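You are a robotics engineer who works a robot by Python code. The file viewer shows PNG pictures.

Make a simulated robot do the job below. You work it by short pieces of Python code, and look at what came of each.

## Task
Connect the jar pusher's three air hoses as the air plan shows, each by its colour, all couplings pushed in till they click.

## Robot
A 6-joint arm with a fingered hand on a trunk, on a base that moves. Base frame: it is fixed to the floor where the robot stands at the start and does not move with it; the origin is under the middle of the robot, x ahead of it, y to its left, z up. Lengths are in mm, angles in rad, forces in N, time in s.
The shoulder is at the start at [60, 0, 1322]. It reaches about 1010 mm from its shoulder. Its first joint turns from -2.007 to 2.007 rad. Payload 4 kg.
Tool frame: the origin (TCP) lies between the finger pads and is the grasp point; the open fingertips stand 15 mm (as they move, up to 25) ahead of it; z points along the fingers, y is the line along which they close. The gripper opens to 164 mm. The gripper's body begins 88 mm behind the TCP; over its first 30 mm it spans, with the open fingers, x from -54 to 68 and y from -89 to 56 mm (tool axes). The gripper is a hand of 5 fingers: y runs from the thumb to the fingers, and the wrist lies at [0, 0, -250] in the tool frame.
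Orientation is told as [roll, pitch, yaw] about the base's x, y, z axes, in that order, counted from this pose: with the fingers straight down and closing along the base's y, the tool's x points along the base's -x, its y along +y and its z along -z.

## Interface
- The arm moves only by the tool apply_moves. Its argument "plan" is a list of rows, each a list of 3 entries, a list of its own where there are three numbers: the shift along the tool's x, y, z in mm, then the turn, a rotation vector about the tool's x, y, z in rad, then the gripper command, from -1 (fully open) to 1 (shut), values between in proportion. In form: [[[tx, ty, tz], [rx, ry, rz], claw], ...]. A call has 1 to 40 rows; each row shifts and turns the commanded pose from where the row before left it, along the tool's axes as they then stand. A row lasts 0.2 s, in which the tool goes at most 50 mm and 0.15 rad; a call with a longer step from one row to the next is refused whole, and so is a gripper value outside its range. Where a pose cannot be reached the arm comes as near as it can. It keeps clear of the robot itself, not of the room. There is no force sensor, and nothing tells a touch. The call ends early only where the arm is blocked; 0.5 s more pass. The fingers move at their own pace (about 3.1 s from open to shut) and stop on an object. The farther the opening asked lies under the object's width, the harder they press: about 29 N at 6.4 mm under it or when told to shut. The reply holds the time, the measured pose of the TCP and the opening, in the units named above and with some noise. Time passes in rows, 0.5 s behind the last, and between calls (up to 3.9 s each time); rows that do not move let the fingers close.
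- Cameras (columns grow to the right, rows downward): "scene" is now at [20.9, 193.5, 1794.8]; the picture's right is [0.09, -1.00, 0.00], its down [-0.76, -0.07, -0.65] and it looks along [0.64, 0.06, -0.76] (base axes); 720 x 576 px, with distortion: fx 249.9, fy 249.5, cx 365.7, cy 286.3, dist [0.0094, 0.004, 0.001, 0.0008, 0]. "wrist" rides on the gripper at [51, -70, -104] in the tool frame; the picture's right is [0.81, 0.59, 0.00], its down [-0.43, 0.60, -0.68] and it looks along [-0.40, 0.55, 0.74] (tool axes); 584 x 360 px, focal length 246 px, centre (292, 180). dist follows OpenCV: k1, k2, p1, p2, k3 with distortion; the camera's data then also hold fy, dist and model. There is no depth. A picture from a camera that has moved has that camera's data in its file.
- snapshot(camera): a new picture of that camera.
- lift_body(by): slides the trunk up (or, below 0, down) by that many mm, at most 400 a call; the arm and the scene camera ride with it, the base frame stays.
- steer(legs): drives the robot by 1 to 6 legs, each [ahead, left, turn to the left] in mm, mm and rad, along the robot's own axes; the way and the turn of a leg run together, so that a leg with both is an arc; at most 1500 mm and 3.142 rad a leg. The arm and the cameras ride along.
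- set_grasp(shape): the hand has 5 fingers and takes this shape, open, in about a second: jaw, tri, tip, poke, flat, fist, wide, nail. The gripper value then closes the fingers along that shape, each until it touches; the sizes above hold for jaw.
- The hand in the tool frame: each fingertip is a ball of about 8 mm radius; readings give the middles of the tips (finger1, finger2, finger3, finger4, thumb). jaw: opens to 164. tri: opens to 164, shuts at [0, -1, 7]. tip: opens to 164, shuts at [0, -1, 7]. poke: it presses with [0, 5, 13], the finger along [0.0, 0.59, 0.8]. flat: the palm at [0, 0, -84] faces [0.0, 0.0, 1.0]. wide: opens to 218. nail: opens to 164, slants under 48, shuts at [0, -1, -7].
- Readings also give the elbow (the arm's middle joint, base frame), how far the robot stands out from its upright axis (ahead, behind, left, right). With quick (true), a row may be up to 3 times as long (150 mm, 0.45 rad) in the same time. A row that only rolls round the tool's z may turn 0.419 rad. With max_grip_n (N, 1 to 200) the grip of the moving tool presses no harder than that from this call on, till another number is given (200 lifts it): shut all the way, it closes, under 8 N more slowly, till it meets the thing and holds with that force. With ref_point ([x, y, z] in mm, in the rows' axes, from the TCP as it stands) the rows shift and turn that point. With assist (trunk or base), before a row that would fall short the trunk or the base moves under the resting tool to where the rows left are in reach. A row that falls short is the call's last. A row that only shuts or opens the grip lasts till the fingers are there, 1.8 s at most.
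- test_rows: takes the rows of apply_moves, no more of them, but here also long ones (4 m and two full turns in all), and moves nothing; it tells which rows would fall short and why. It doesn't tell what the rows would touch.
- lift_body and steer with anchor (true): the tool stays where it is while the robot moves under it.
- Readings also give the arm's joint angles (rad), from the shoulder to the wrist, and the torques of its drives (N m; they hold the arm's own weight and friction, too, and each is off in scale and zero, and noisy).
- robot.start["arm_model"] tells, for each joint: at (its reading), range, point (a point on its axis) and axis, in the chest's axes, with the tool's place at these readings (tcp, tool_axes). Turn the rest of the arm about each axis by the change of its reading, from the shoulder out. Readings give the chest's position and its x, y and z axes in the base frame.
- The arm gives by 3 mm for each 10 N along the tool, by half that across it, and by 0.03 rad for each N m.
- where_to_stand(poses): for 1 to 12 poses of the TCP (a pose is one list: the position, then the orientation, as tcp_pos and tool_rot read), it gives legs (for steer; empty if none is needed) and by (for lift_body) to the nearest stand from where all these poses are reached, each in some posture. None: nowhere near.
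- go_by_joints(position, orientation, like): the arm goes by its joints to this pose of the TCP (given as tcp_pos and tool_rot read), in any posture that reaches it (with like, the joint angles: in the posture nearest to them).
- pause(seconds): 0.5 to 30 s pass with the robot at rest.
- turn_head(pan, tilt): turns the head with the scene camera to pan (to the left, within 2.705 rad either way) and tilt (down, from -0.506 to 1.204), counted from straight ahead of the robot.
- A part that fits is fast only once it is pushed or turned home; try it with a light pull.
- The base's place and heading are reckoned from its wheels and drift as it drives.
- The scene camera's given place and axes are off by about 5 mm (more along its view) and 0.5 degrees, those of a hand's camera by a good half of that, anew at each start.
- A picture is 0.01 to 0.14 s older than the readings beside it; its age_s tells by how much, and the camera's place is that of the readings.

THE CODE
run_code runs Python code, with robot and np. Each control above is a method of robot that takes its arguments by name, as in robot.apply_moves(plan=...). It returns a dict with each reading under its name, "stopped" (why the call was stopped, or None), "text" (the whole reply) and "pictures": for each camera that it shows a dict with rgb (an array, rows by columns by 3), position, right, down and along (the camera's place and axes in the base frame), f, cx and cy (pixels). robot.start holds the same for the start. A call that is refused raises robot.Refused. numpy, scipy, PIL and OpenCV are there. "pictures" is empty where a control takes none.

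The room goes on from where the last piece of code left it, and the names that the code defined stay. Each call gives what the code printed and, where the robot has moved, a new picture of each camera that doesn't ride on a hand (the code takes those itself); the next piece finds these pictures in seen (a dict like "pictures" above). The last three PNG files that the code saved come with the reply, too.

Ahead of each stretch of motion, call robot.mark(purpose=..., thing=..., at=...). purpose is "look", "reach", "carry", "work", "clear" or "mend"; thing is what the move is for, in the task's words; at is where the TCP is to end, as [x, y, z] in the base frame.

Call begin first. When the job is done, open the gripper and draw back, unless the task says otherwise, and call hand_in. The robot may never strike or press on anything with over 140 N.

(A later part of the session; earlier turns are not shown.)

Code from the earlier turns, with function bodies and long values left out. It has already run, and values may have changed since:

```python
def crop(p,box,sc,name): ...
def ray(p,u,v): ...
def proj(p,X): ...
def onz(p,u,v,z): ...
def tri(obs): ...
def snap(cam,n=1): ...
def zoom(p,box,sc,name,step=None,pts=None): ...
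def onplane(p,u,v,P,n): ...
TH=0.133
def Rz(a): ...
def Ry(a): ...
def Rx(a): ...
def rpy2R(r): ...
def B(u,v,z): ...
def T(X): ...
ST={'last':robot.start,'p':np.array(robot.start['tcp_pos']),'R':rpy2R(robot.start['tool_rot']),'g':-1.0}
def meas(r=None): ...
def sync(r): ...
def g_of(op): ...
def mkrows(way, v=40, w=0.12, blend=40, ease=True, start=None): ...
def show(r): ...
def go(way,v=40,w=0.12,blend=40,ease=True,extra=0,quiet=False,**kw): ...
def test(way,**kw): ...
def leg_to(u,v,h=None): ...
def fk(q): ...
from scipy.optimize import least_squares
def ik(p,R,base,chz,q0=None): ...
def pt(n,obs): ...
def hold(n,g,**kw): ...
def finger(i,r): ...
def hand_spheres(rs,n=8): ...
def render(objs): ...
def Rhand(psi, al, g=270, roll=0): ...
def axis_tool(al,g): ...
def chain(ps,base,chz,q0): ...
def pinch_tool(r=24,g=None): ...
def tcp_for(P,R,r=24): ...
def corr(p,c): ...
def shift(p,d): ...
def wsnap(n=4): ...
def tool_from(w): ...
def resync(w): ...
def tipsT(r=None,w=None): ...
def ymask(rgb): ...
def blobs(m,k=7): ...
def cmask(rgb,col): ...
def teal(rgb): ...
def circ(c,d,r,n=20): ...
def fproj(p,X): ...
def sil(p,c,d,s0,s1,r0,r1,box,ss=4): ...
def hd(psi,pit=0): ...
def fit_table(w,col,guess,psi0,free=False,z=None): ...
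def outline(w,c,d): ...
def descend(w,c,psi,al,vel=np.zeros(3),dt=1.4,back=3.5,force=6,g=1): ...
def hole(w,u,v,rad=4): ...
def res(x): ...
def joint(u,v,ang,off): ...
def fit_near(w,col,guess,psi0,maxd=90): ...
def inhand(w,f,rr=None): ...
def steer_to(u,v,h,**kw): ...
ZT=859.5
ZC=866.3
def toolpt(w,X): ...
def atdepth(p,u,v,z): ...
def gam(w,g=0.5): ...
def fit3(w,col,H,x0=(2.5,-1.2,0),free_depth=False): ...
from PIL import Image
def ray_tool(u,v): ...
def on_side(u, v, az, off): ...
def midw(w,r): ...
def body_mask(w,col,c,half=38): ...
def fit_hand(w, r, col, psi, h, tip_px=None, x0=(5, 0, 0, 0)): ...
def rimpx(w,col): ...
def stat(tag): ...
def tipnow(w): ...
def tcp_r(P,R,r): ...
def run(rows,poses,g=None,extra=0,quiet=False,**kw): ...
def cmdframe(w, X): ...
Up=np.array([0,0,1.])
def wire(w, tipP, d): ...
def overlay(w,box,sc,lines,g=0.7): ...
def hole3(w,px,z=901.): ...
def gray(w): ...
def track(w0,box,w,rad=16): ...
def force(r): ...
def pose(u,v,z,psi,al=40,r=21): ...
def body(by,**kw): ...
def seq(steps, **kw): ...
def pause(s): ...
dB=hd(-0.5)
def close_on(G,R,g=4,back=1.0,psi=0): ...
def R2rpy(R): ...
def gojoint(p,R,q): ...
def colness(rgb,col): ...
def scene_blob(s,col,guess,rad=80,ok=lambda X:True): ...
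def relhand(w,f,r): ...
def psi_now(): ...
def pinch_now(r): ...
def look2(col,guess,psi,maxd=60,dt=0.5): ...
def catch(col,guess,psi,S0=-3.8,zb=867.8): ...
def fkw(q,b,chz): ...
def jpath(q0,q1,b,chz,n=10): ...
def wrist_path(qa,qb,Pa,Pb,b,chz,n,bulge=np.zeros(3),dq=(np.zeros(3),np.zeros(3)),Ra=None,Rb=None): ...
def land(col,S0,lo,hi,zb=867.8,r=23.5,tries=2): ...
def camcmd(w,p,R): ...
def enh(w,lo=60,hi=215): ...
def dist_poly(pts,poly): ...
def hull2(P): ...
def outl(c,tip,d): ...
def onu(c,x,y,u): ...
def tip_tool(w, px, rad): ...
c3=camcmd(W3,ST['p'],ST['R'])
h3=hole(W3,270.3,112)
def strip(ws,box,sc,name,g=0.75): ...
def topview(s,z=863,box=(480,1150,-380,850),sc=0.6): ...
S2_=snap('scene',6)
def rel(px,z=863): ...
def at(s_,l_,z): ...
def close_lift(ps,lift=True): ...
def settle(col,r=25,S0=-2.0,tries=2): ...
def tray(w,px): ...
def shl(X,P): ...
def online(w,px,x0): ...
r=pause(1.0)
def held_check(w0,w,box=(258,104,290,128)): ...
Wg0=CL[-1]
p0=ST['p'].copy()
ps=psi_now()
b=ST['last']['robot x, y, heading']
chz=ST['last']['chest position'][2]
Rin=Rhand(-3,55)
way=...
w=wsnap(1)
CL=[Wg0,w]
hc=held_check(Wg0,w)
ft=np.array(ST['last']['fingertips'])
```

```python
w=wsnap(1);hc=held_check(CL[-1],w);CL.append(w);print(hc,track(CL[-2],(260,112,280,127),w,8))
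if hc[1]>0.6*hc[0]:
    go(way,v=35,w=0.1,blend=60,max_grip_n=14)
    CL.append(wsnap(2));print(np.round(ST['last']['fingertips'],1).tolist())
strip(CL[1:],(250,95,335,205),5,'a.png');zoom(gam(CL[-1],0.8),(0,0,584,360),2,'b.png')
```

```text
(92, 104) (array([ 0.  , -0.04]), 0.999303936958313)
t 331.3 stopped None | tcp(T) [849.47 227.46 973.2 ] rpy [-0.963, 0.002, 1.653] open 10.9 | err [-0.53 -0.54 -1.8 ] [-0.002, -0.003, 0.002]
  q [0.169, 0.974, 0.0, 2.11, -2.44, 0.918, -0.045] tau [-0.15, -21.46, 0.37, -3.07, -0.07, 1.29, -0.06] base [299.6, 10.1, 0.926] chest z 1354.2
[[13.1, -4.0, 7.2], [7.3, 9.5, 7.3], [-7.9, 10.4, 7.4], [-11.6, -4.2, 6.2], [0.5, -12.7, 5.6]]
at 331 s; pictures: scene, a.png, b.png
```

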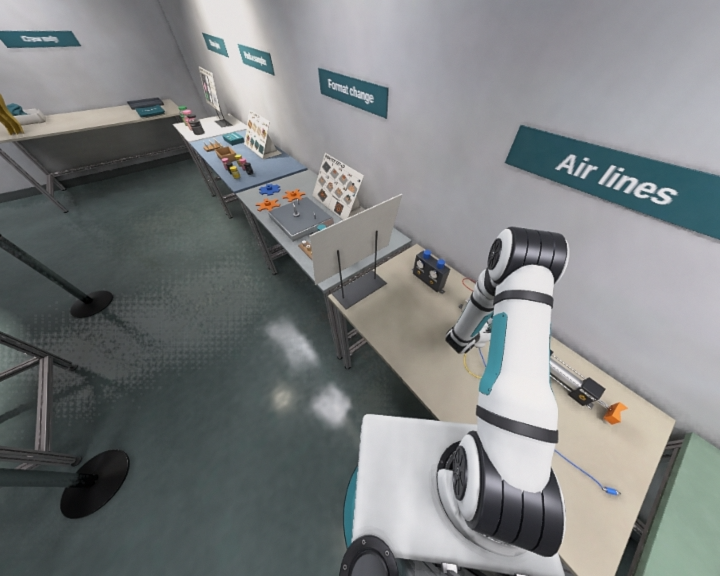

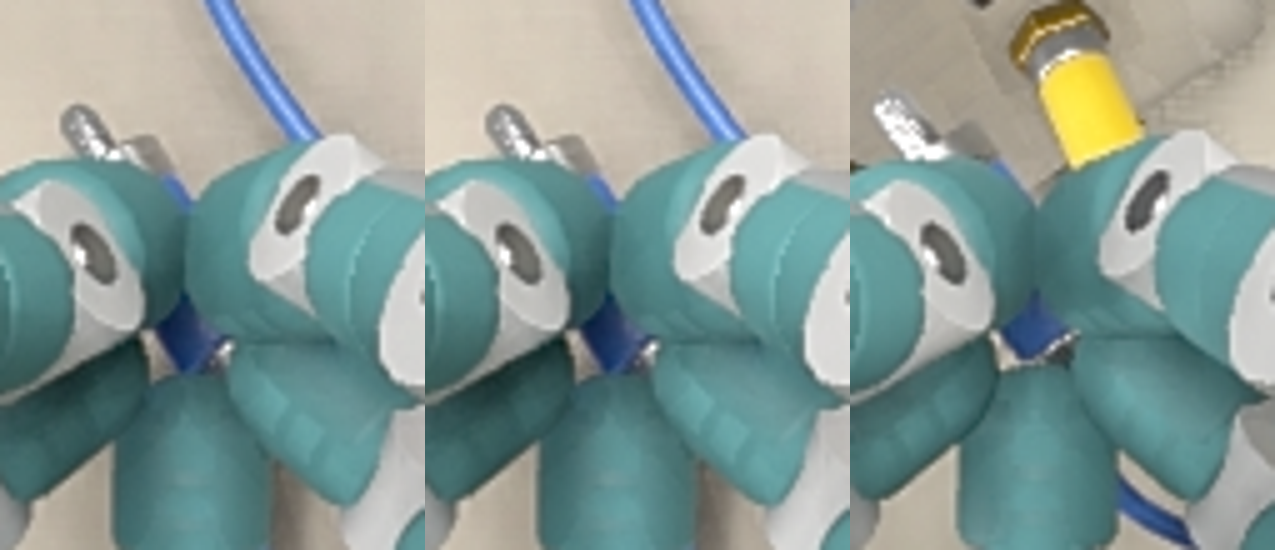

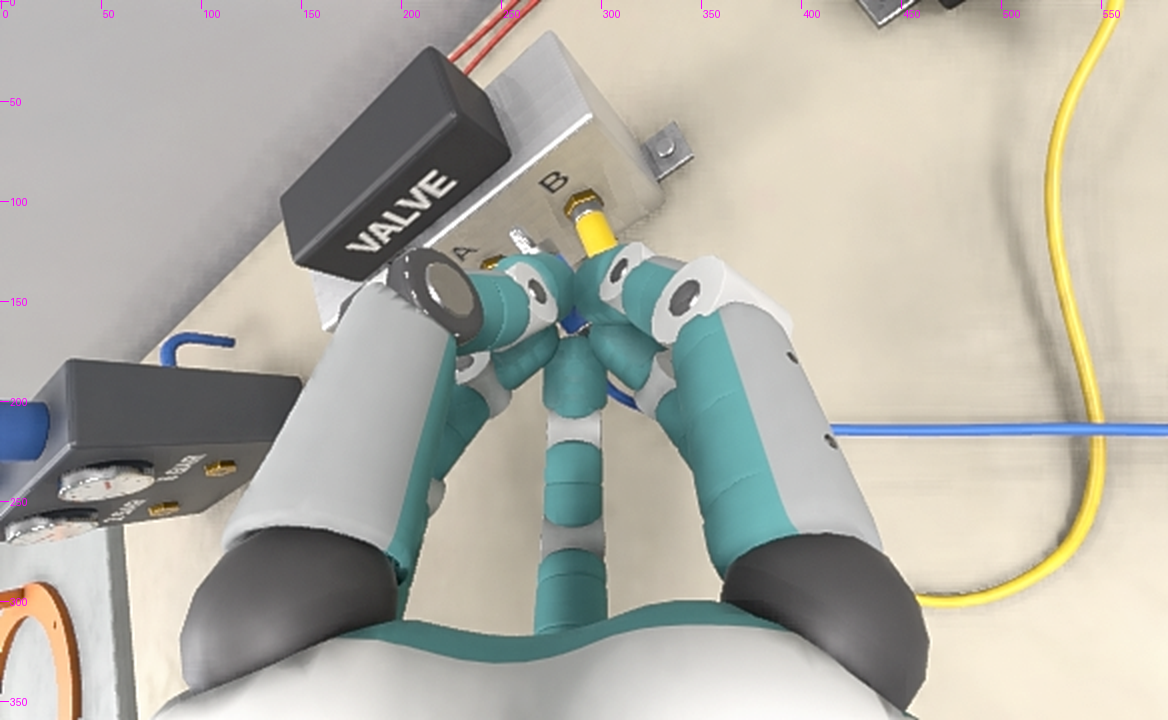

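```python
S3_=snap('scene',3);Wc0=CL[-1]
Image.fromarray(np.vstack([topview(S2_,sc=1.0),topview(S3_,sc=1.0)])).save('a.png')
print('b2',T(onz(S3_,611,491,ZC)).round(),'b2 tail',T(onz(S3_,602,487,ZC)).round())
for px in [(555,5),(530,60),(527,110),(540,170),(549,220),(535,275),(500,297),(460,301)]: print(px,T(onz(Wc0,*px,863)).round())
print('2BAR',[T(onz(Wc0,83,254.5,z)).round(1).tolist() for z in (897,901,905)],'6BAR',[T(onz(Wc0,112,234,z)).round(1).tolist() for z in (897,901,905)])
```

```text
b2 [ 749. -307.  866.] b2 tail [ 739. -288.  866.]
(555, 5) [900.  36. 863.]
(530, 60) [873.  67. 863.]
(527, 110) [842.  87. 863.]
(540, 170) [801. 102. 863.]
(549, 220) [770. 115. 863.]
(535, 275) [741. 140. 863.]
(500, 297) [734. 165. 863.]
(460, 301) [738. 189. 863.]
2BAR [[944.0, 637.1, 897.0], [941.1, 627.6, 901.0], [938.3, 618.1, 905.0]] 6BAR [[942.6, 551.3, 897.0], [939.7, 543.6, 901.0], [936.9, 535.9, 905.0]]
at 331 s; pictures: a.png
```

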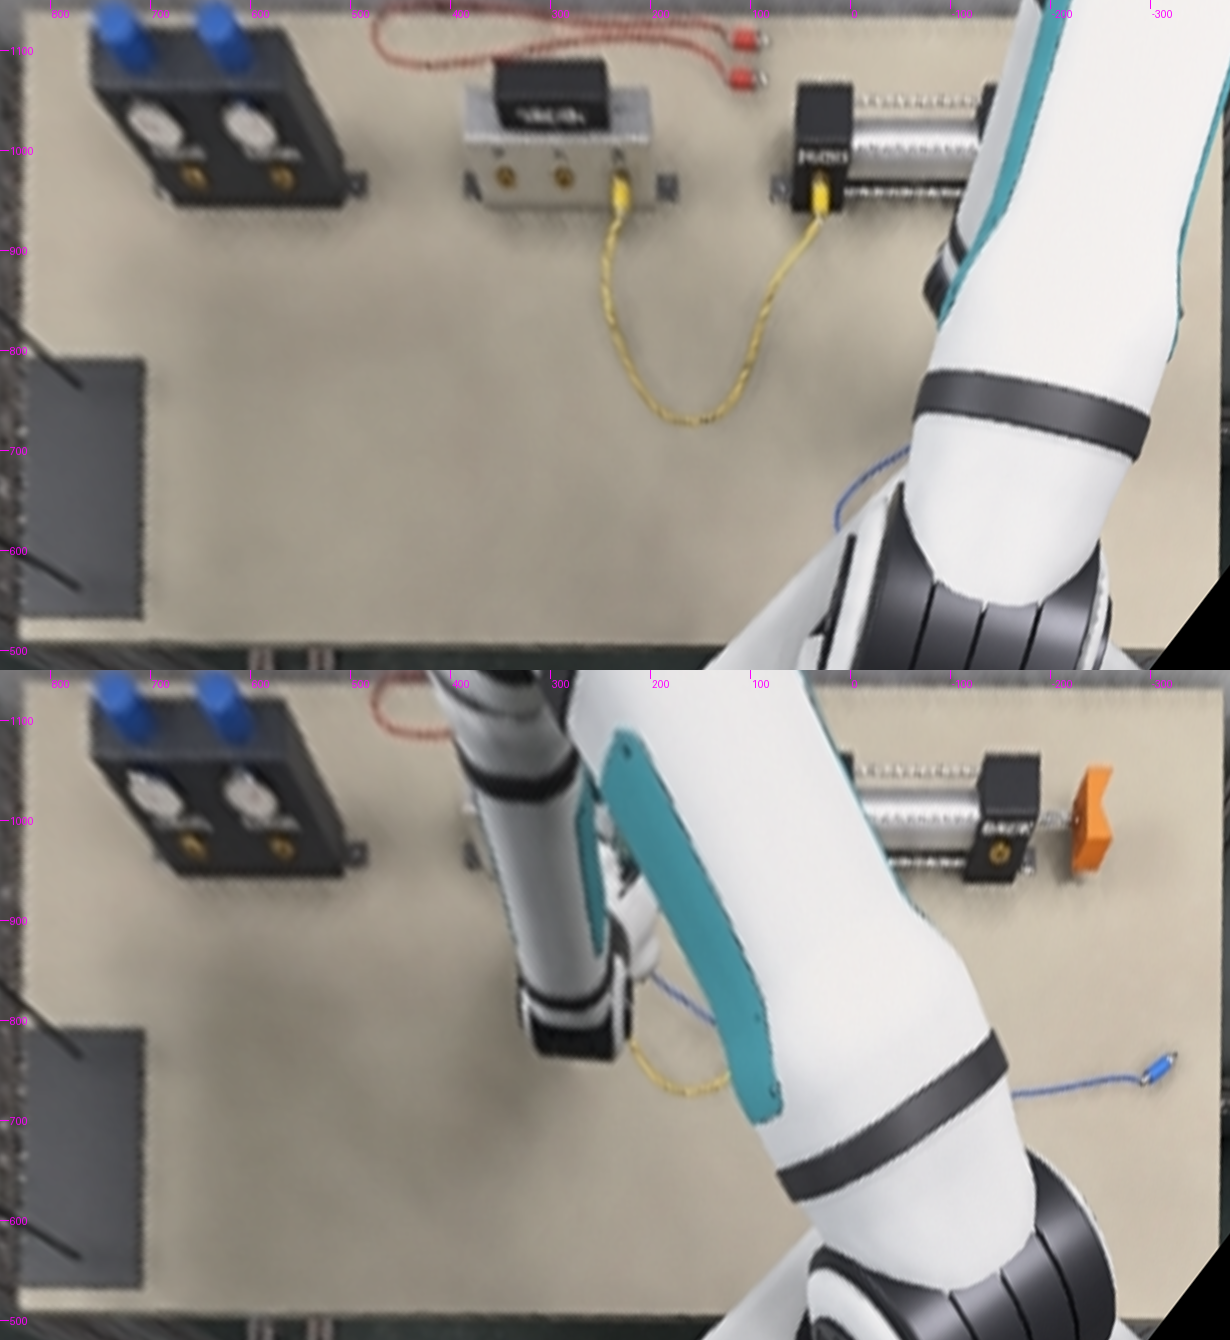

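```python
bn=[*B(205,378,0)[:2],TH+0.793]
for al in (40,50,60):
    print(al,ik(B(888,633,915),Rhand(-10,al),bn,1354)[:3])
robot.mark(purpose='carry',thing='first blue hose coupling to the regulator port 2 BAR',at=B(757,636,975).tolist())
r=steer_to(205,378,0.793)
w=wsnap(3);Wc1=w;print(np.round(r['fingertips'],1).tolist())
zoom(gam(w,0.8),(0,0,584,360),2,'b.png');strip([Wc0,w],(240,95,325,205),7,'a.png')
```

```text
40 (array([ 0.33,  1.16,  0.  ,  1.56, -1.96,  0.43, -0.63]), 0.0, 0.9)
50 (array([ 0.29,  1.21,  0.  ,  1.59, -2.2 ,  0.63, -0.36]), 0.0, 0.66)
60 (array([ 0.26,  1.28,  0.  ,  1.59, -2.3 ,  0.85, -0.24]), 0.0, 0.56)
t 334.3 stopped None | tcp(T) [756.4  633.59 975.2 ] rpy [-0.962, 0.003, 1.658] open 11.0 | err [ 2.16 -3.17  0.2 ] [-0.003, -0.002, 0.003]
  q [0.169, 0.974, 0.0, 2.108, -2.438, 0.918, -0.047] tau [-0.09, -21.01, 0.36, -3.35, -0.08, 1.24, -0.06] base [151.8, 400.5, 0.93] chest z 1354.5
  base(T) [203.57 376.83   0.  ] 0.797
[[13.1, -4.0, 7.2], [7.3, 9.5, 7.3], [-7.9, 10.4, 7.4], [-12.4, -3.7, 6.1], [0.5, -12.7, 5.6]]
at 334 s; pictures: scene, b.png, a.png
```

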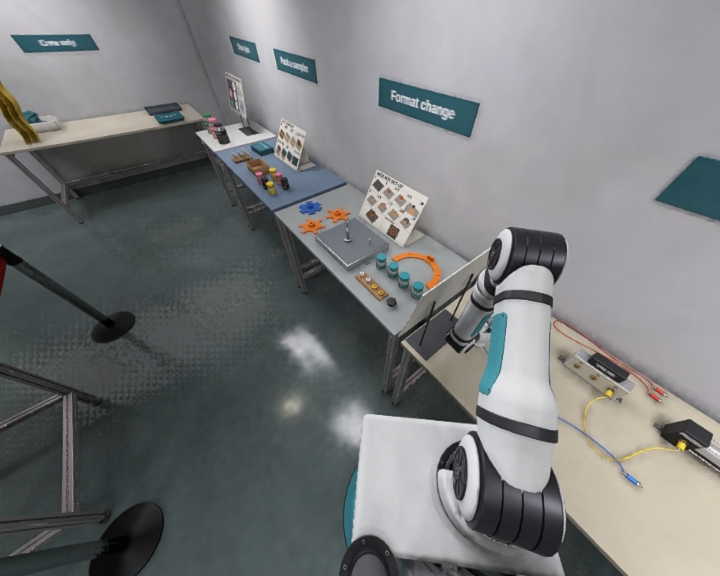

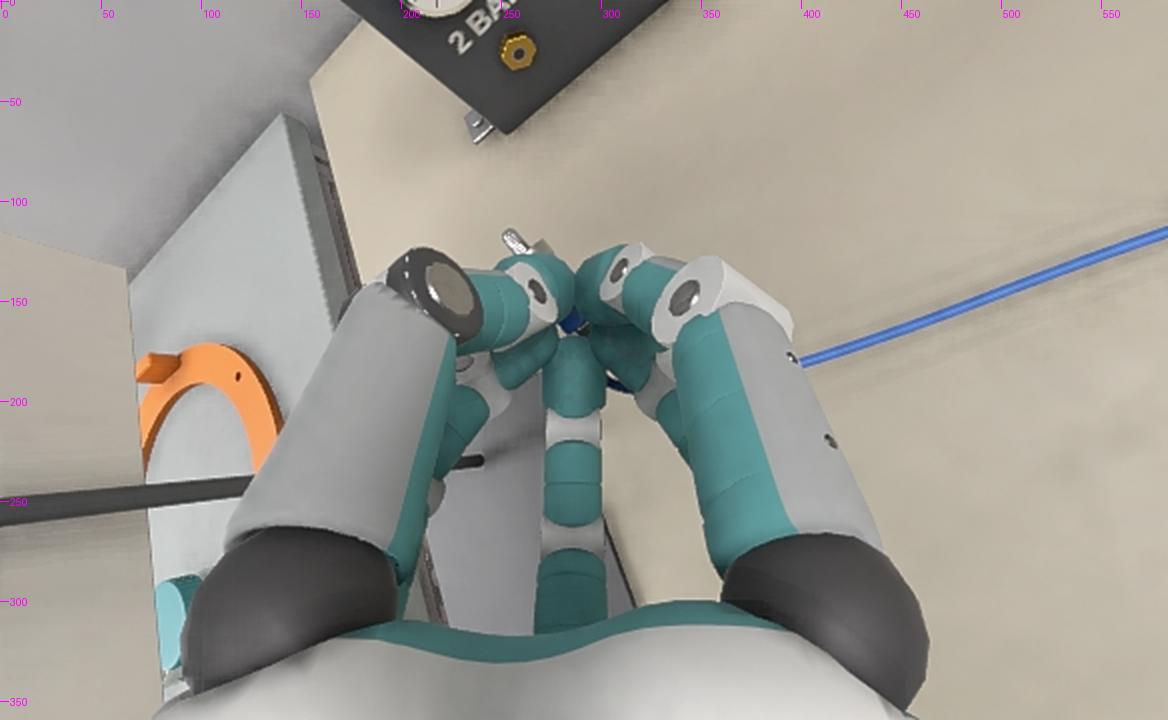

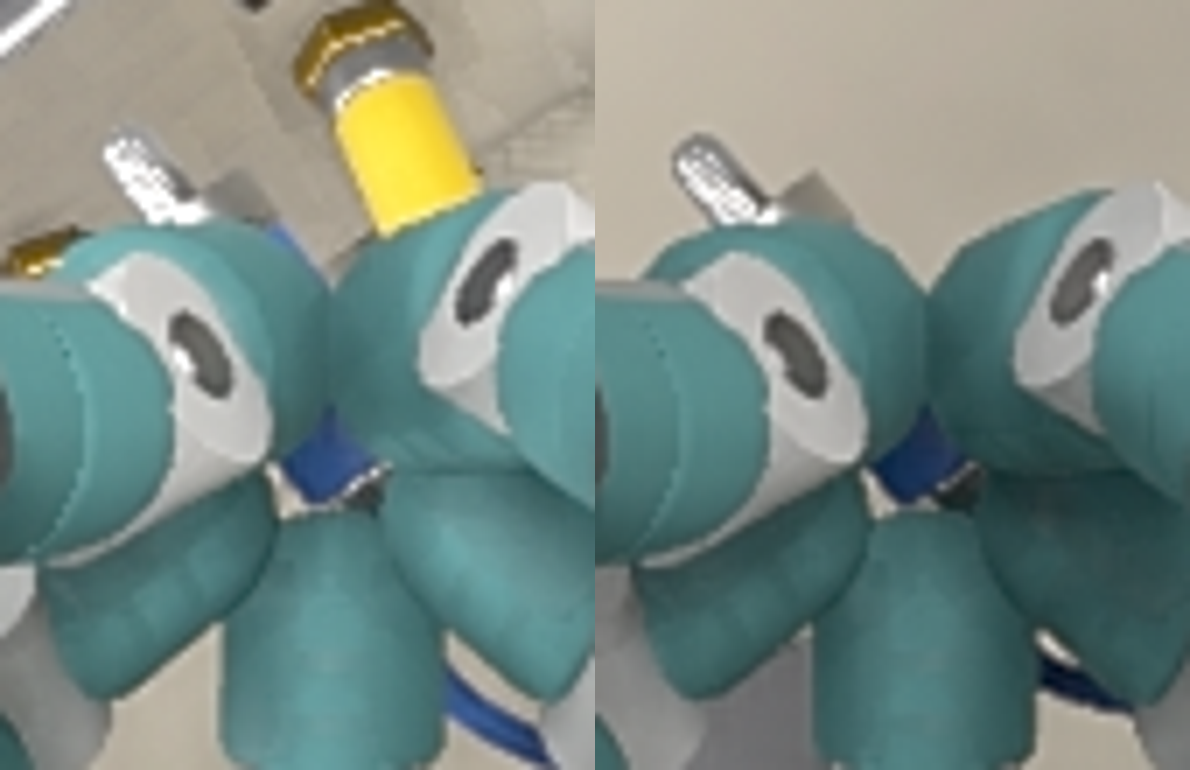

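```python
S4_=snap('scene',4)
zoom(S4_,(560,380,700,510),8,'a.png')
zoom(gam(Wc1,0.8),(215,0,305,80),10,'b.png',step=5)
zoom(gam(Wc1,0.8),(245,108,305,178),14,'c.png',step=2)
h=hole(Wc1,259,26.5,3);print(h,[T(onz(Wc1,*h,z)).round(1).tolist() for z in (895,898,901,904)])
```

```text
[259.08  26.6 ] [[949.5, 635.2, 895.0], [945.9, 634.4, 898.0], [942.2, 633.6, 901.0], [938.5, 632.8, 904.0]]
at 334 s; pictures: a.png, b.png, c.png
```

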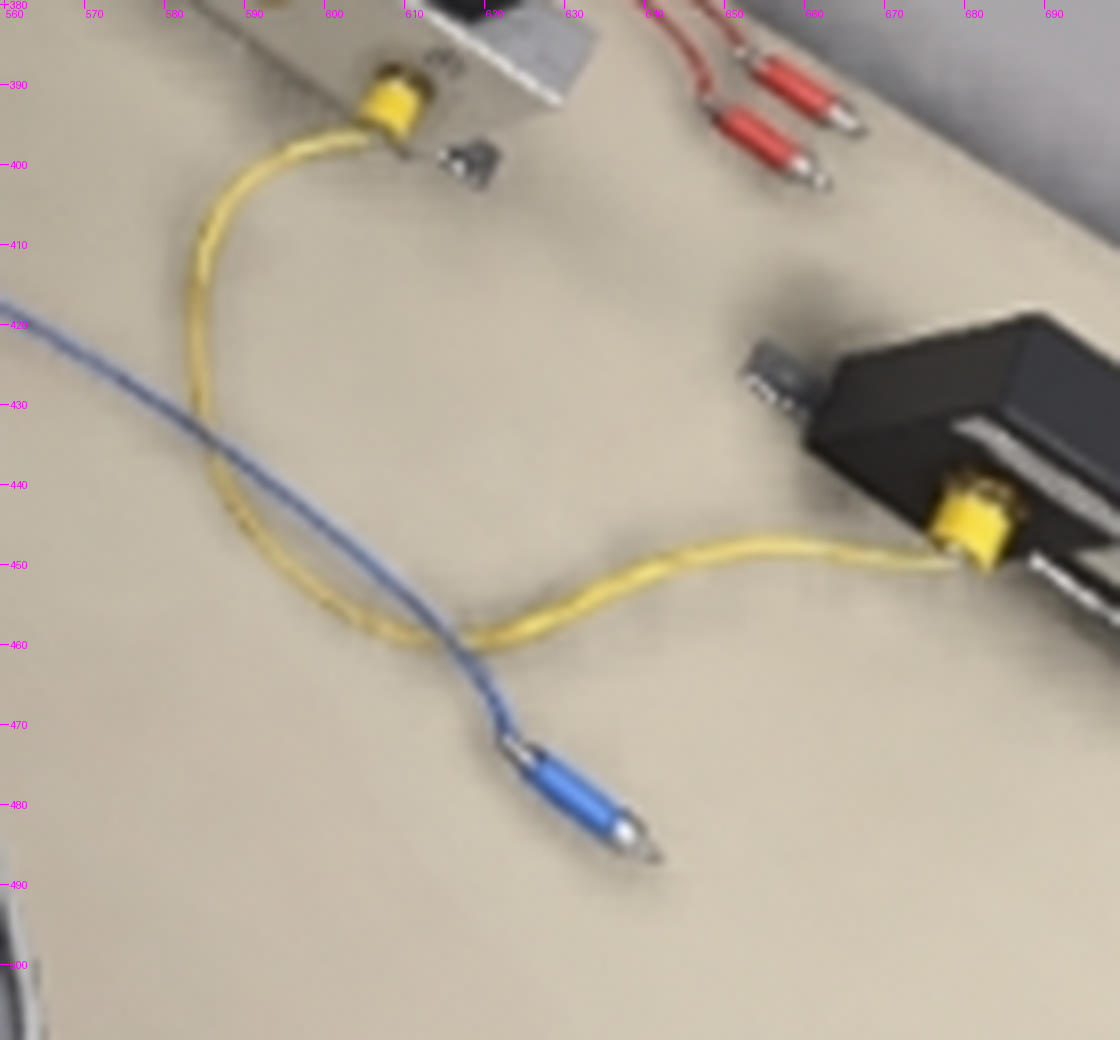

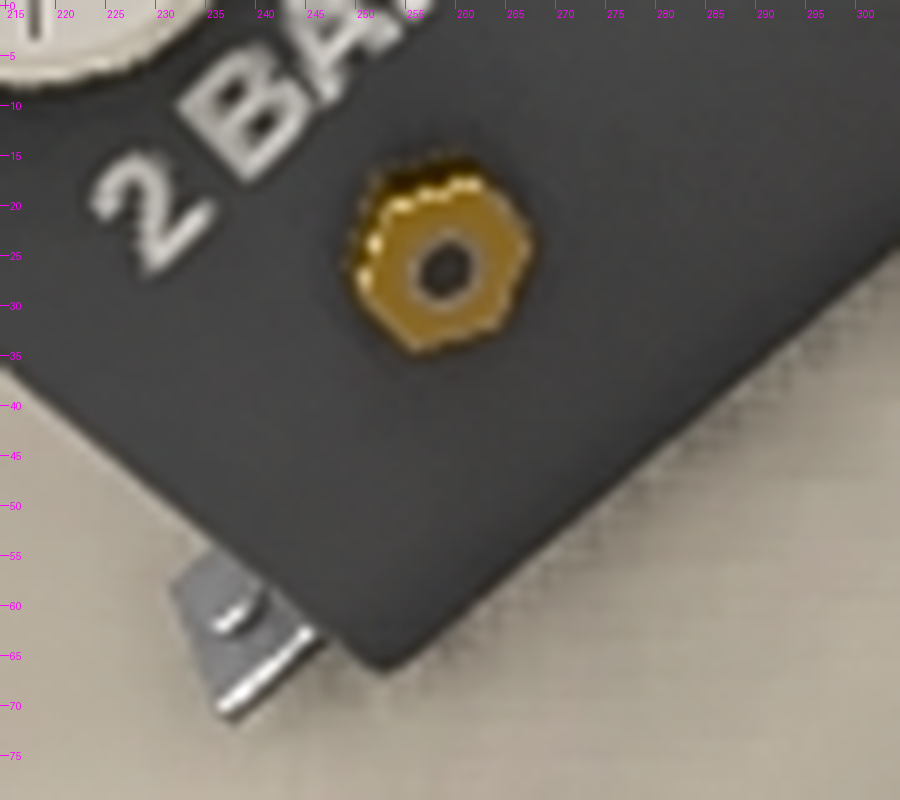

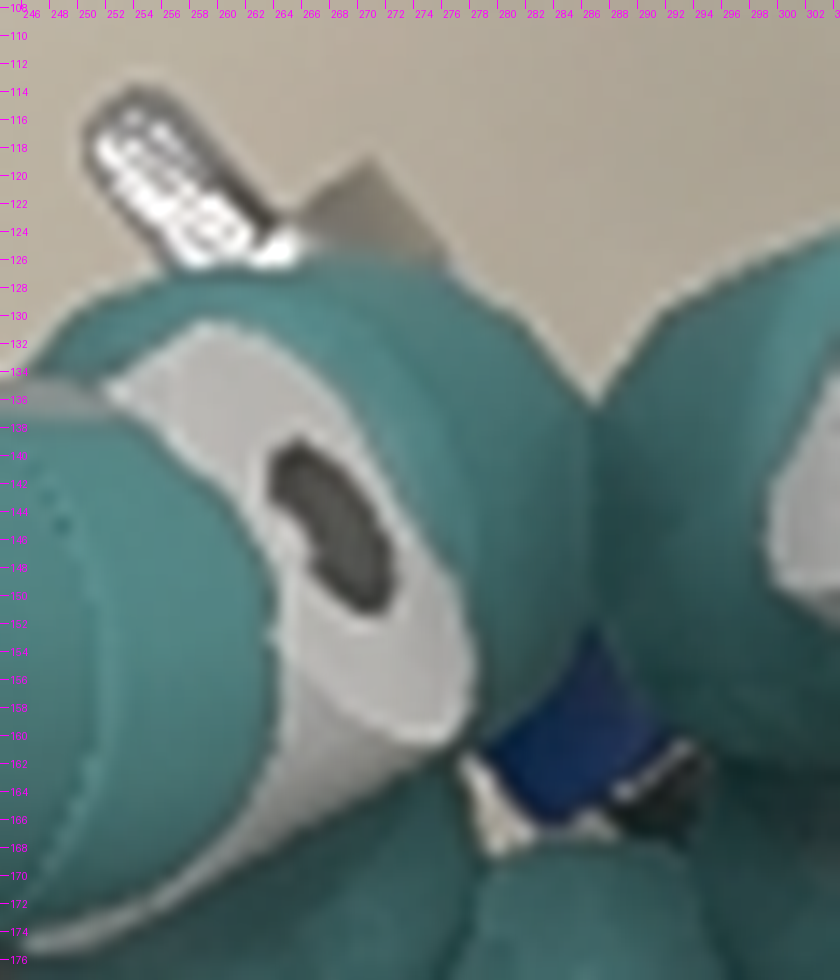

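```python
def fitpose(w,Ps,Pc,Pb,tippx,pinT=np.array([-0.3,10.0,7.3]),verbose=True):
    c=camcmd(w,ST['p'],ST['R']);pin=ST['p']+ST['R']@pinT;best=None
    o,dr=ray(c,*tippx);dr=dr/np.linalg.norm(dr)
    def f(x,ret=False):
        d=hd(x[3],x[4]);tip=o+dr*x[0]+c['right']*x[1]+c['down']*x[2]+d*2.5;a,b,cc=outl(c,tip,d)
        r=np.r_[dist_poly(Ps,a),dist_poly(Pc,b) if len(Pc) else [],dist_poly(Pb,cc) if len(Pb) else []]
        v=pin-tip;perp=v-d*(v@d);lat=perp@hd(x[3]+90);up=perp@hd(x[3],x[4]+90)
        if ret: return dict(tip=tip,d=d,head=round(x[3],1),pitch=round(x[4],1),ahead=round(-(v@d),1),lat=round(lat,1),h=round(up,1),tipT=ST['R'].T@(tip-ST['p']),dT=ST['R'].T@d,res=r.round(1))
        return np.r_[r,lat*0.15,(up-3)*0.1]
    for d0 in (150,162):
        s=least_squares(f,[d0,0,0,psi_now()+5,0],diff_step=None,x_scale=[3,1,1,3,3],jac=lambda x:np.stack([(f(x+e)-f(x-e))/(2*np.linalg.norm(e)) for e in np.diag([.5,.1,.1,.3,.5])],1))
        if best is None or s.cost<best.cost: best=s
    out=f(best.x,True)
    if verbose: print({k:(v if k not in('tip','d') else T(v).round(2)) for k,v in out.items()},'cost',round(best.cost,2))
    return out
FP=fitpose(Wc1,np.array([(250.4,118.5),(253,123),(256.5,126.8),(257.7,116),(263.5,122.8),(252,114.9),(255,113.7)]),np.array([(265,123.3),(270.6,118.9),(273,121.5),(276.5,126.3)]),np.array([(278.7,161.2),(282.5,165.8),(285,165.7),(289,163.3),(292,160.7)]),(254.3,117.7))
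print(psi_now())
a_=onz(Wc1,255,65.5,ZT);b_=onz(Wc1,304,24,ZT);c_=onz(Wc1,334,0,ZT);print(T(a_).round(1),T(b_).round(1),T(c_).round(1),np.degrees(np.arctan2(*(T(c_-a_)[:2]*[1,-1]))))
```

```text
{'tip': array([796.76, 643.54, 975.03]), 'd': array([0.89, 0.18, 0.43]), 'head': np.float64(11.2), 'pitch': np.float64(25.2), 'ahead': np.float64(43.9), 'lat': np.float64(1.9), 'h': np.float64(7.0), 'tipT': array([ -8.83, -24.19,  34.5 ]), 'dT': array([-0.22, -0.85,  0.48]), 'res': array([ 0.3, -0. ,  0. ,  0.1,  0.3,  0.2, -0.4,  0.5, -0.5,  0.2,  0.6,
        0.2, -0.1,  0.5, -0.3, -0.4])} cost 1.04
-2.77081688194767
[948.5 670.4 859.5] [947.7 596.  859.5] [945.8 557.5 859.5] -1.3530757322972111
at 334 s; pictures: none, as the robot has not moved
```

```python
ST['R']=ST['R'];dR=hd(-1.3);LR=hd(88.7)
c1=camcmd(Wc1,ST['p'],ST['R']);HR=onz(c1,*h,901.5);print(T(HR))
Rn=Rhand(-14,45);print(T(Rn@FP['dT']).round(2))
pn=HR-dR*15-Rn@FP['tipT'];print(T(pn))
b=ST['last']['robot x, y, heading'];chz=ST['last']['chest position'][2]
for o in chain([(ST['p'],ST['R']),(pn,Rn),(pn+dR*40,Rn)],b,chz,ST['last']['joint angles']): print(o)
robot.mark(purpose='carry',thing='first blue hose coupling to the regulator port 2 BAR',at=pn.tolist())
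go([(pn-dR*25+Up*3,Rn,None),(pn,Rn,None)],v=22,w=0.08,blend=20,max_grip_n=14)
w=wsnap(4);Wr1=w;print(np.round(ST['last']['fingertips'],1).tolist())
zoom(gam(w,0.7),(232,85,305,178),11,'a.png',step=2);zoom(gam(w,0.8),(0,0,584,360),2,'b.png')
```

```text
[935.92 634.56 901.5 ]
[ 0.96 -0.01  0.27]
[878.52 636.38 908.79]
([0.28, 1.2, 0.0, 1.56, -1.98, 0.56, -0.51], 'minlim', 0.46, 'jump', 0.07, 'err', 0, 'elbow', [544.0, 587.0, 1446.0], 'wrist', [707.0, 679.0, 1086.0])
([0.32, 1.25, 0.0, 1.42, -1.89, 0.51, -0.66], 'minlim', 0.86, 'jump', 0.01, 'err', 0, 'elbow', [554.0, 578.0, 1428.0], 'wrist', [747.0, 678.0, 1086.0])
t 336.6 stopped None | tcp(T) [880.48 634.24 908.  ] rpy [-0.79, 0.002, 1.463] open 10.9 | err [ 1.96 -2.14 -0.79] [-0.002, -0.004, 0.004]
  q [0.291, 1.194, 0.0, 1.573, -2.011, 0.564, -0.485] tau [-0.23, -25.78, 0.2, -6.45, -0.32, 1.01, -0.04] base [151.8, 400.5, 0.93] chest z 1352.9
[[13.1, -4.0, 7.2], [8.2, 11.3, 6.7], [-6.6, 9.9, 7.3], [-12.3, -4.4, 5.4], [0.5, -12.7, 5.6]]
at 337 s; pictures: scene, a.png, b.png
```

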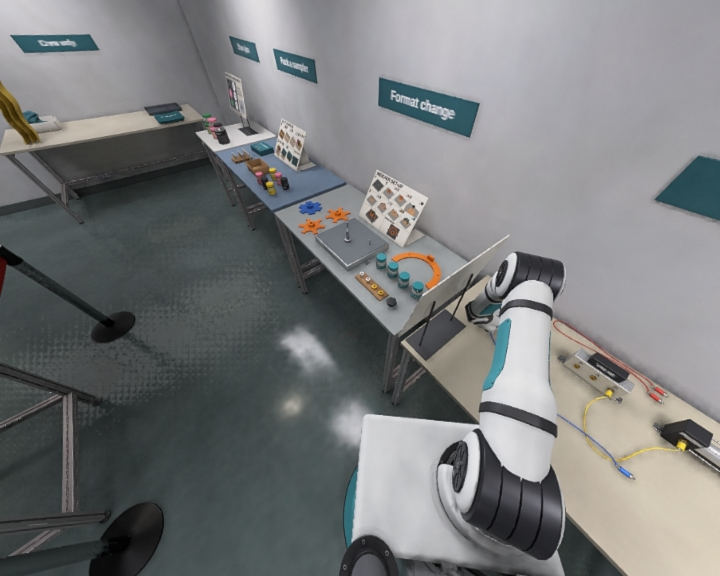

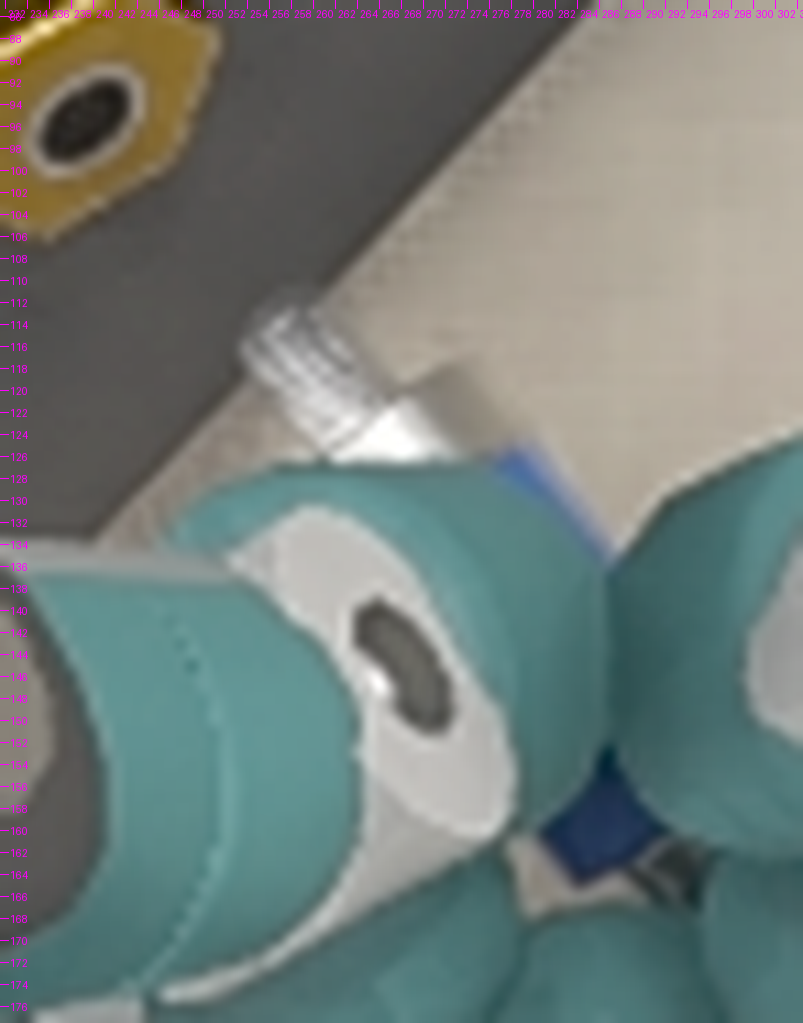

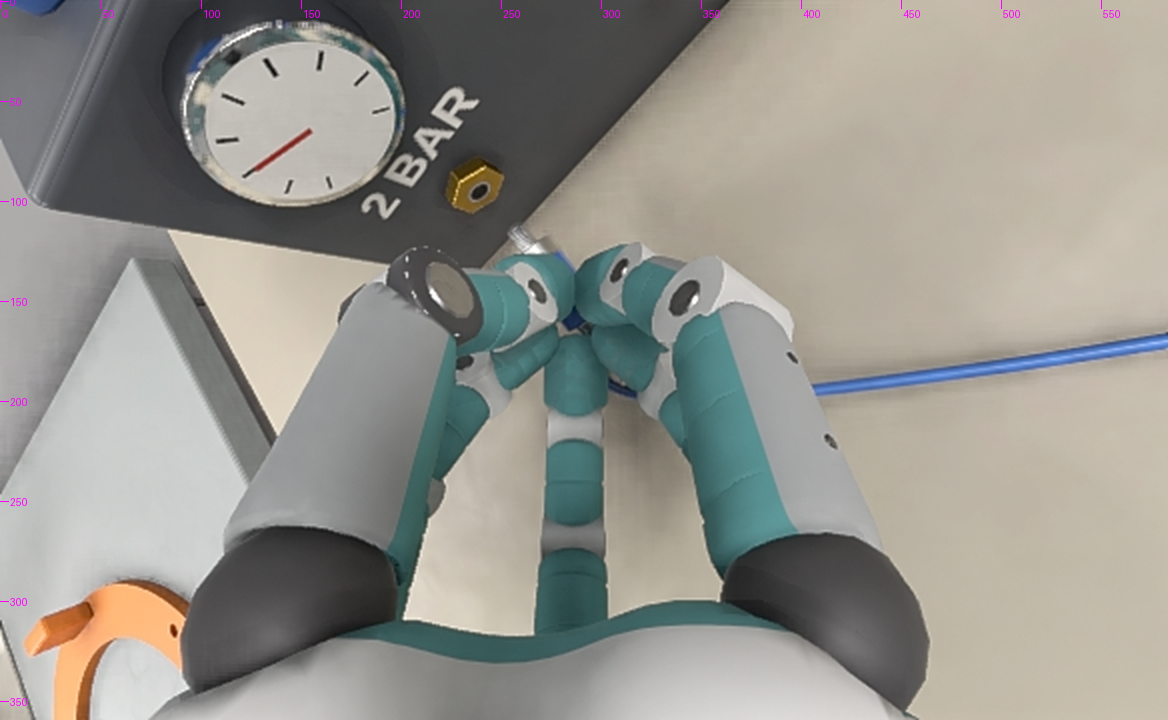

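```python
w=wsnap(3);Wr2=w
c2=camcmd(Wr2,ST['p'],ST['R']);h2=hole(Wr2,238.8,95.5,4);print(h2)
s=least_squares(lambda X:np.r_[fproj(c1,X)[0]-h,fproj(c2,X)[0]-h2],HR);print(T(s.x).round(1),s.fun.round(2))
s2=least_squares(lambda X:np.r_[fproj(Wc1,X)[0]-h,fproj(Wr2,X)[0]-h2],HR);print(T(s2.x).round(1),s2.fun.round(2))
# size of the hexagon against the valve's B
print([T(onz(c2,*h2,z)).round(1).tolist() for z in (899,902,905)])
zoom(gam(w,0.8),(245,105,305,175),14,'a.png',step=2)
zoom(gam(w,0.8),(215,70,265,115),18,'b.png',step=2)
```

```text
[239.23  95.6 ]
[938.  634.4 899.4] [ 0.7  -0.18 -0.38  0.21]
[939.7 633.1 903.1] [-0.01  0.    0.01 -0.  ]
[[938.1, 634.2, 899.0], [935.9, 633.2, 902.0], [933.7, 632.2, 905.0]]
at 337 s; pictures: a.png, b.png
```

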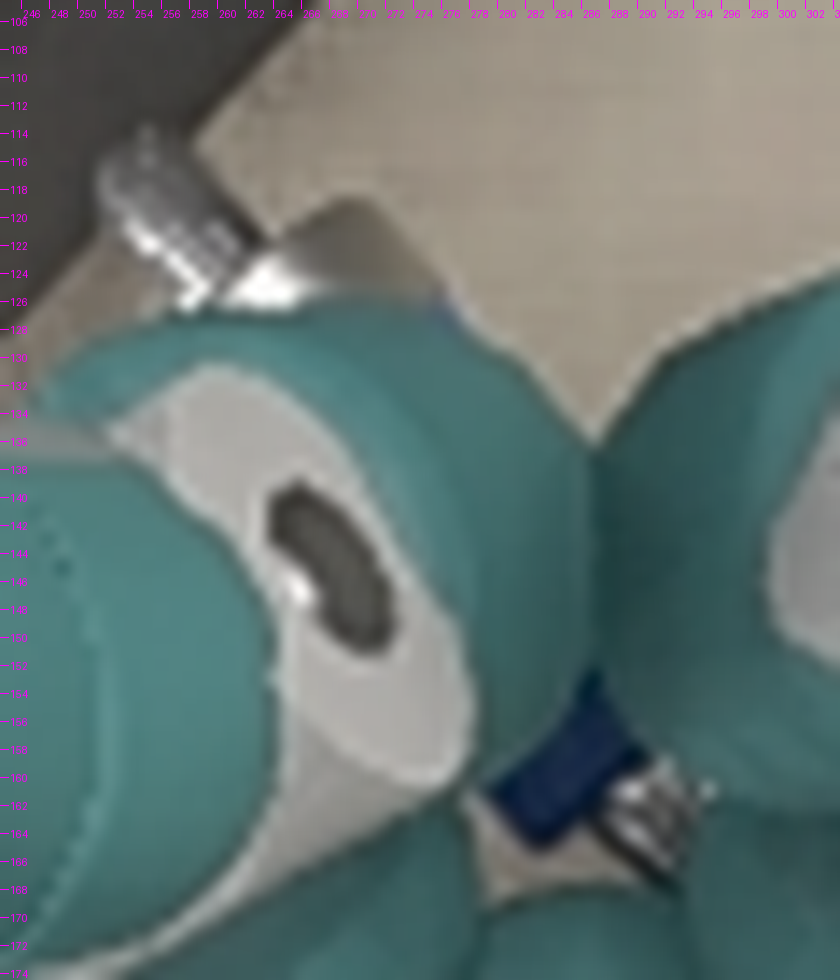

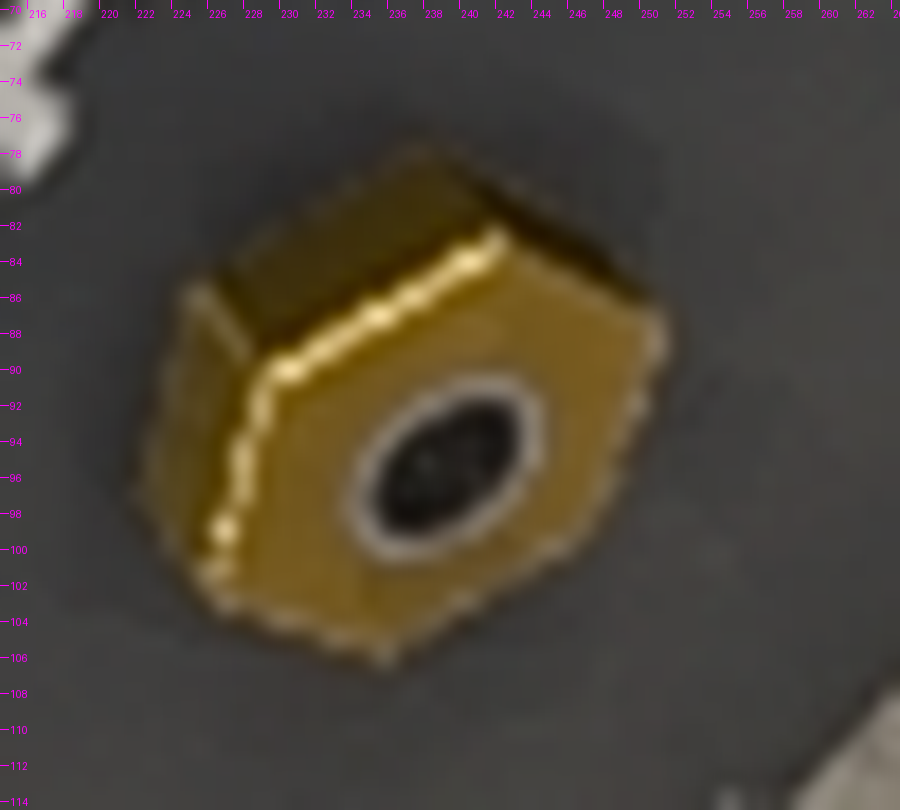

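```python
FP=fitpose(Wr2,np.array([(251.3,118.5),(254,122.8),(257.3,126.6),(258.3,115.5),(263.3,121.8),(252.5,114.6),(255.3,113.4)]),np.array([(265,121.2),(268,119),(270.5,118.6),(273,121.2),(276.3,125.3)]),np.array([(279,161.2),(282.5,165.2),(284.5,164.3),(287,161.5),(290,159)]),(255,117.4))
print('dist',np.linalg.norm(s.x-c2['position']),np.linalg.norm(s2.x-Wr2['position']))
def hexR(c,H,ax_,pts):
    out=[]
    for p in pts:
        o,d=ray(c,*p);X=o+d*((H-o)@ax_)/(d@ax_);out.append(X)
    out=np.array(out);m=out.mean(0);return np.linalg.norm(out-m,axis=1).round(2),np.linalg.norm(out-m,axis=1).mean().round(2)
print('reg',hexR(c2,s.x,dR,[(229,90.7),(242.5,82.5),(251.7,87.5),(246.5,99.8),(236,106.4),(225.7,102)]))
for z in (901,903,905):
    H=onz(c3,*h3,z);print('B',z,np.linalg.norm(H-c3['position']).round(1),hexR(c3,H,dB,[(261.5,105.7),(275.5,100.5),(283.3,107.3),(278,117.7),(266,121.7),(257.2,115.5)]))
v=s.x-FP['tip'];print('tip->hole',round(v@dR,1),round(v@LR,1),round(v[2],1))
```

```text
{'tip': array([924.29, 636.3 , 895.7 ]), 'd': array([ 0.98, -0.01,  0.2 ]), 'head': np.float64(-0.7), 'pitch': np.float64(11.6), 'ahead': np.float64(46.4), 'lat': np.float64(0.2), 'h': np.float64(10.4), 'tipT': array([-11.  , -22.16,  40.67]), 'dT': array([-0.22, -0.82,  0.53]), 'res': array([ 0.3, -0.1, -0.1, -0.1,  0.3,  0.3, -0.2,  0.2, -0.3, -0.1,  0.1,
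        0.2,  0.2, -0.2, -0.4,  0.3,  0.4])} cost 0.77
dist 166.78231058578072 163.3849193177231
reg (array([9.54, 9.76, 9.62, 9.42, 9.84, 9.32]), np.float64(9.58))
B 901 175.1 (array([9.27, 9.57, 9.44, 9.51, 9.39, 9.38]), np.float64(9.43))
B 903 172.2 (array([9.12, 9.42, 9.28, 9.36, 9.23, 9.22]), np.float64(9.27))
B 905 169.4 (array([8.97, 9.26, 9.13, 9.2 , 9.08, 9.07]), np.float64(9.12))
tip->hole 13.7 -1.6 3.7
at 337 s; pictures: none, as the robot has not moved
```

```python
HR=onz(c2,*h2,902);o_,d_=ray(c2,255,117.4);d_/=np.linalg.norm(d_)
tipB=FP['tip']-d_*3.0;tT=ST['R'].T@(tipB-ST['p']);v=HR-tipB;print(v@dR,v@LR,v[2])
Rn=Rhand(-14.5,41);pn=HR-dR*3-Rn@tT
robot.mark(purpose='work',thing='first blue hose coupling into the regulator port 2 BAR',at=(pn+dR*20).tolist())
go([(pn-dR*4,Rn,None),(pn,Rn,None)],v=5,w=0.05,blend=2,max_grip_n=14)
w=wsnap(3);Wr3=w;print(np.round(ST['last']['fingertips'],1).tolist())
zoom(gam(w,0.7),(232,95,282,140),19,'a.png',step=2)
```

```text
13.171277909194542 -1.9581660327119457 3.8187219925630416
t 338.9 stopped None | tcp(T) [891.7  632.14 917.2 ] rpy [-0.722, 0.001, 1.454] open 11.0 | err [ 2.23 -2.23  1.6 ] [-0.002, -0.006, 0.003]
  q [0.321, 1.169, 0.0, 1.539, -1.871, 0.476, -0.648] tau [-0.36, -25.64, 0.32, -6.58, -0.29, 0.84, -0.05] base [151.8, 400.5, 0.93] chest z 1352.9
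[[13.1, -4.0, 7.2], [8.2, 11.3, 6.7], [-6.6, 9.9, 7.3], [-13.5, -3.7, 6.8], [0.5, -12.7, 5.6]]
at 339 s; pictures: scene, a.png
```

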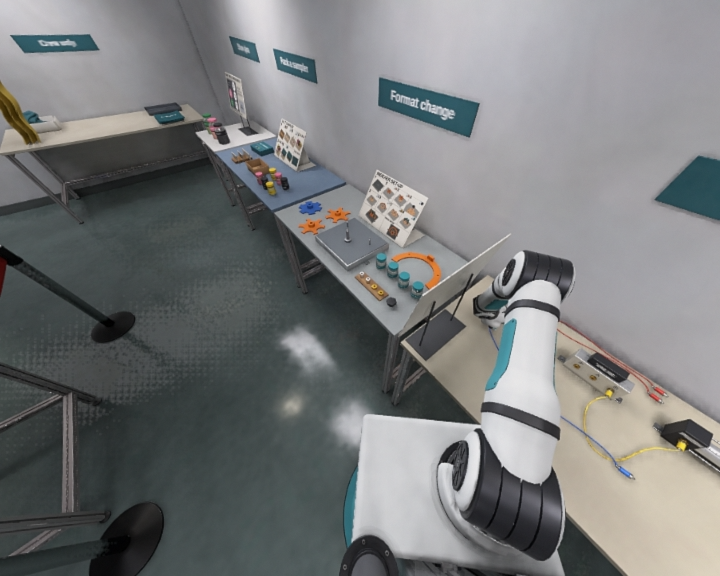

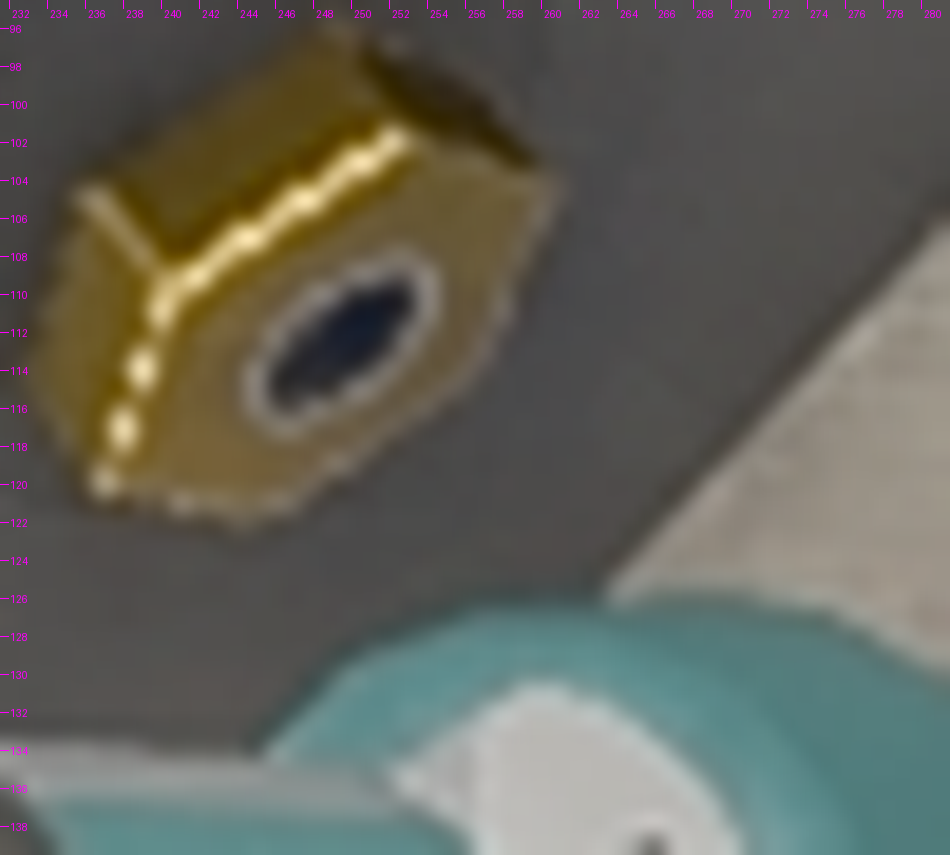

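```python
w=wsnap(3);Wf1=w;S5_=snap('scene',4)
zoom(gam(w,0.7),(0,0,584,360),2.4,'a.png');zoom(S5_,(440,270,680,510),4.5,'b.png')
```

```text
at 339 s; pictures: a.png, b.png
```

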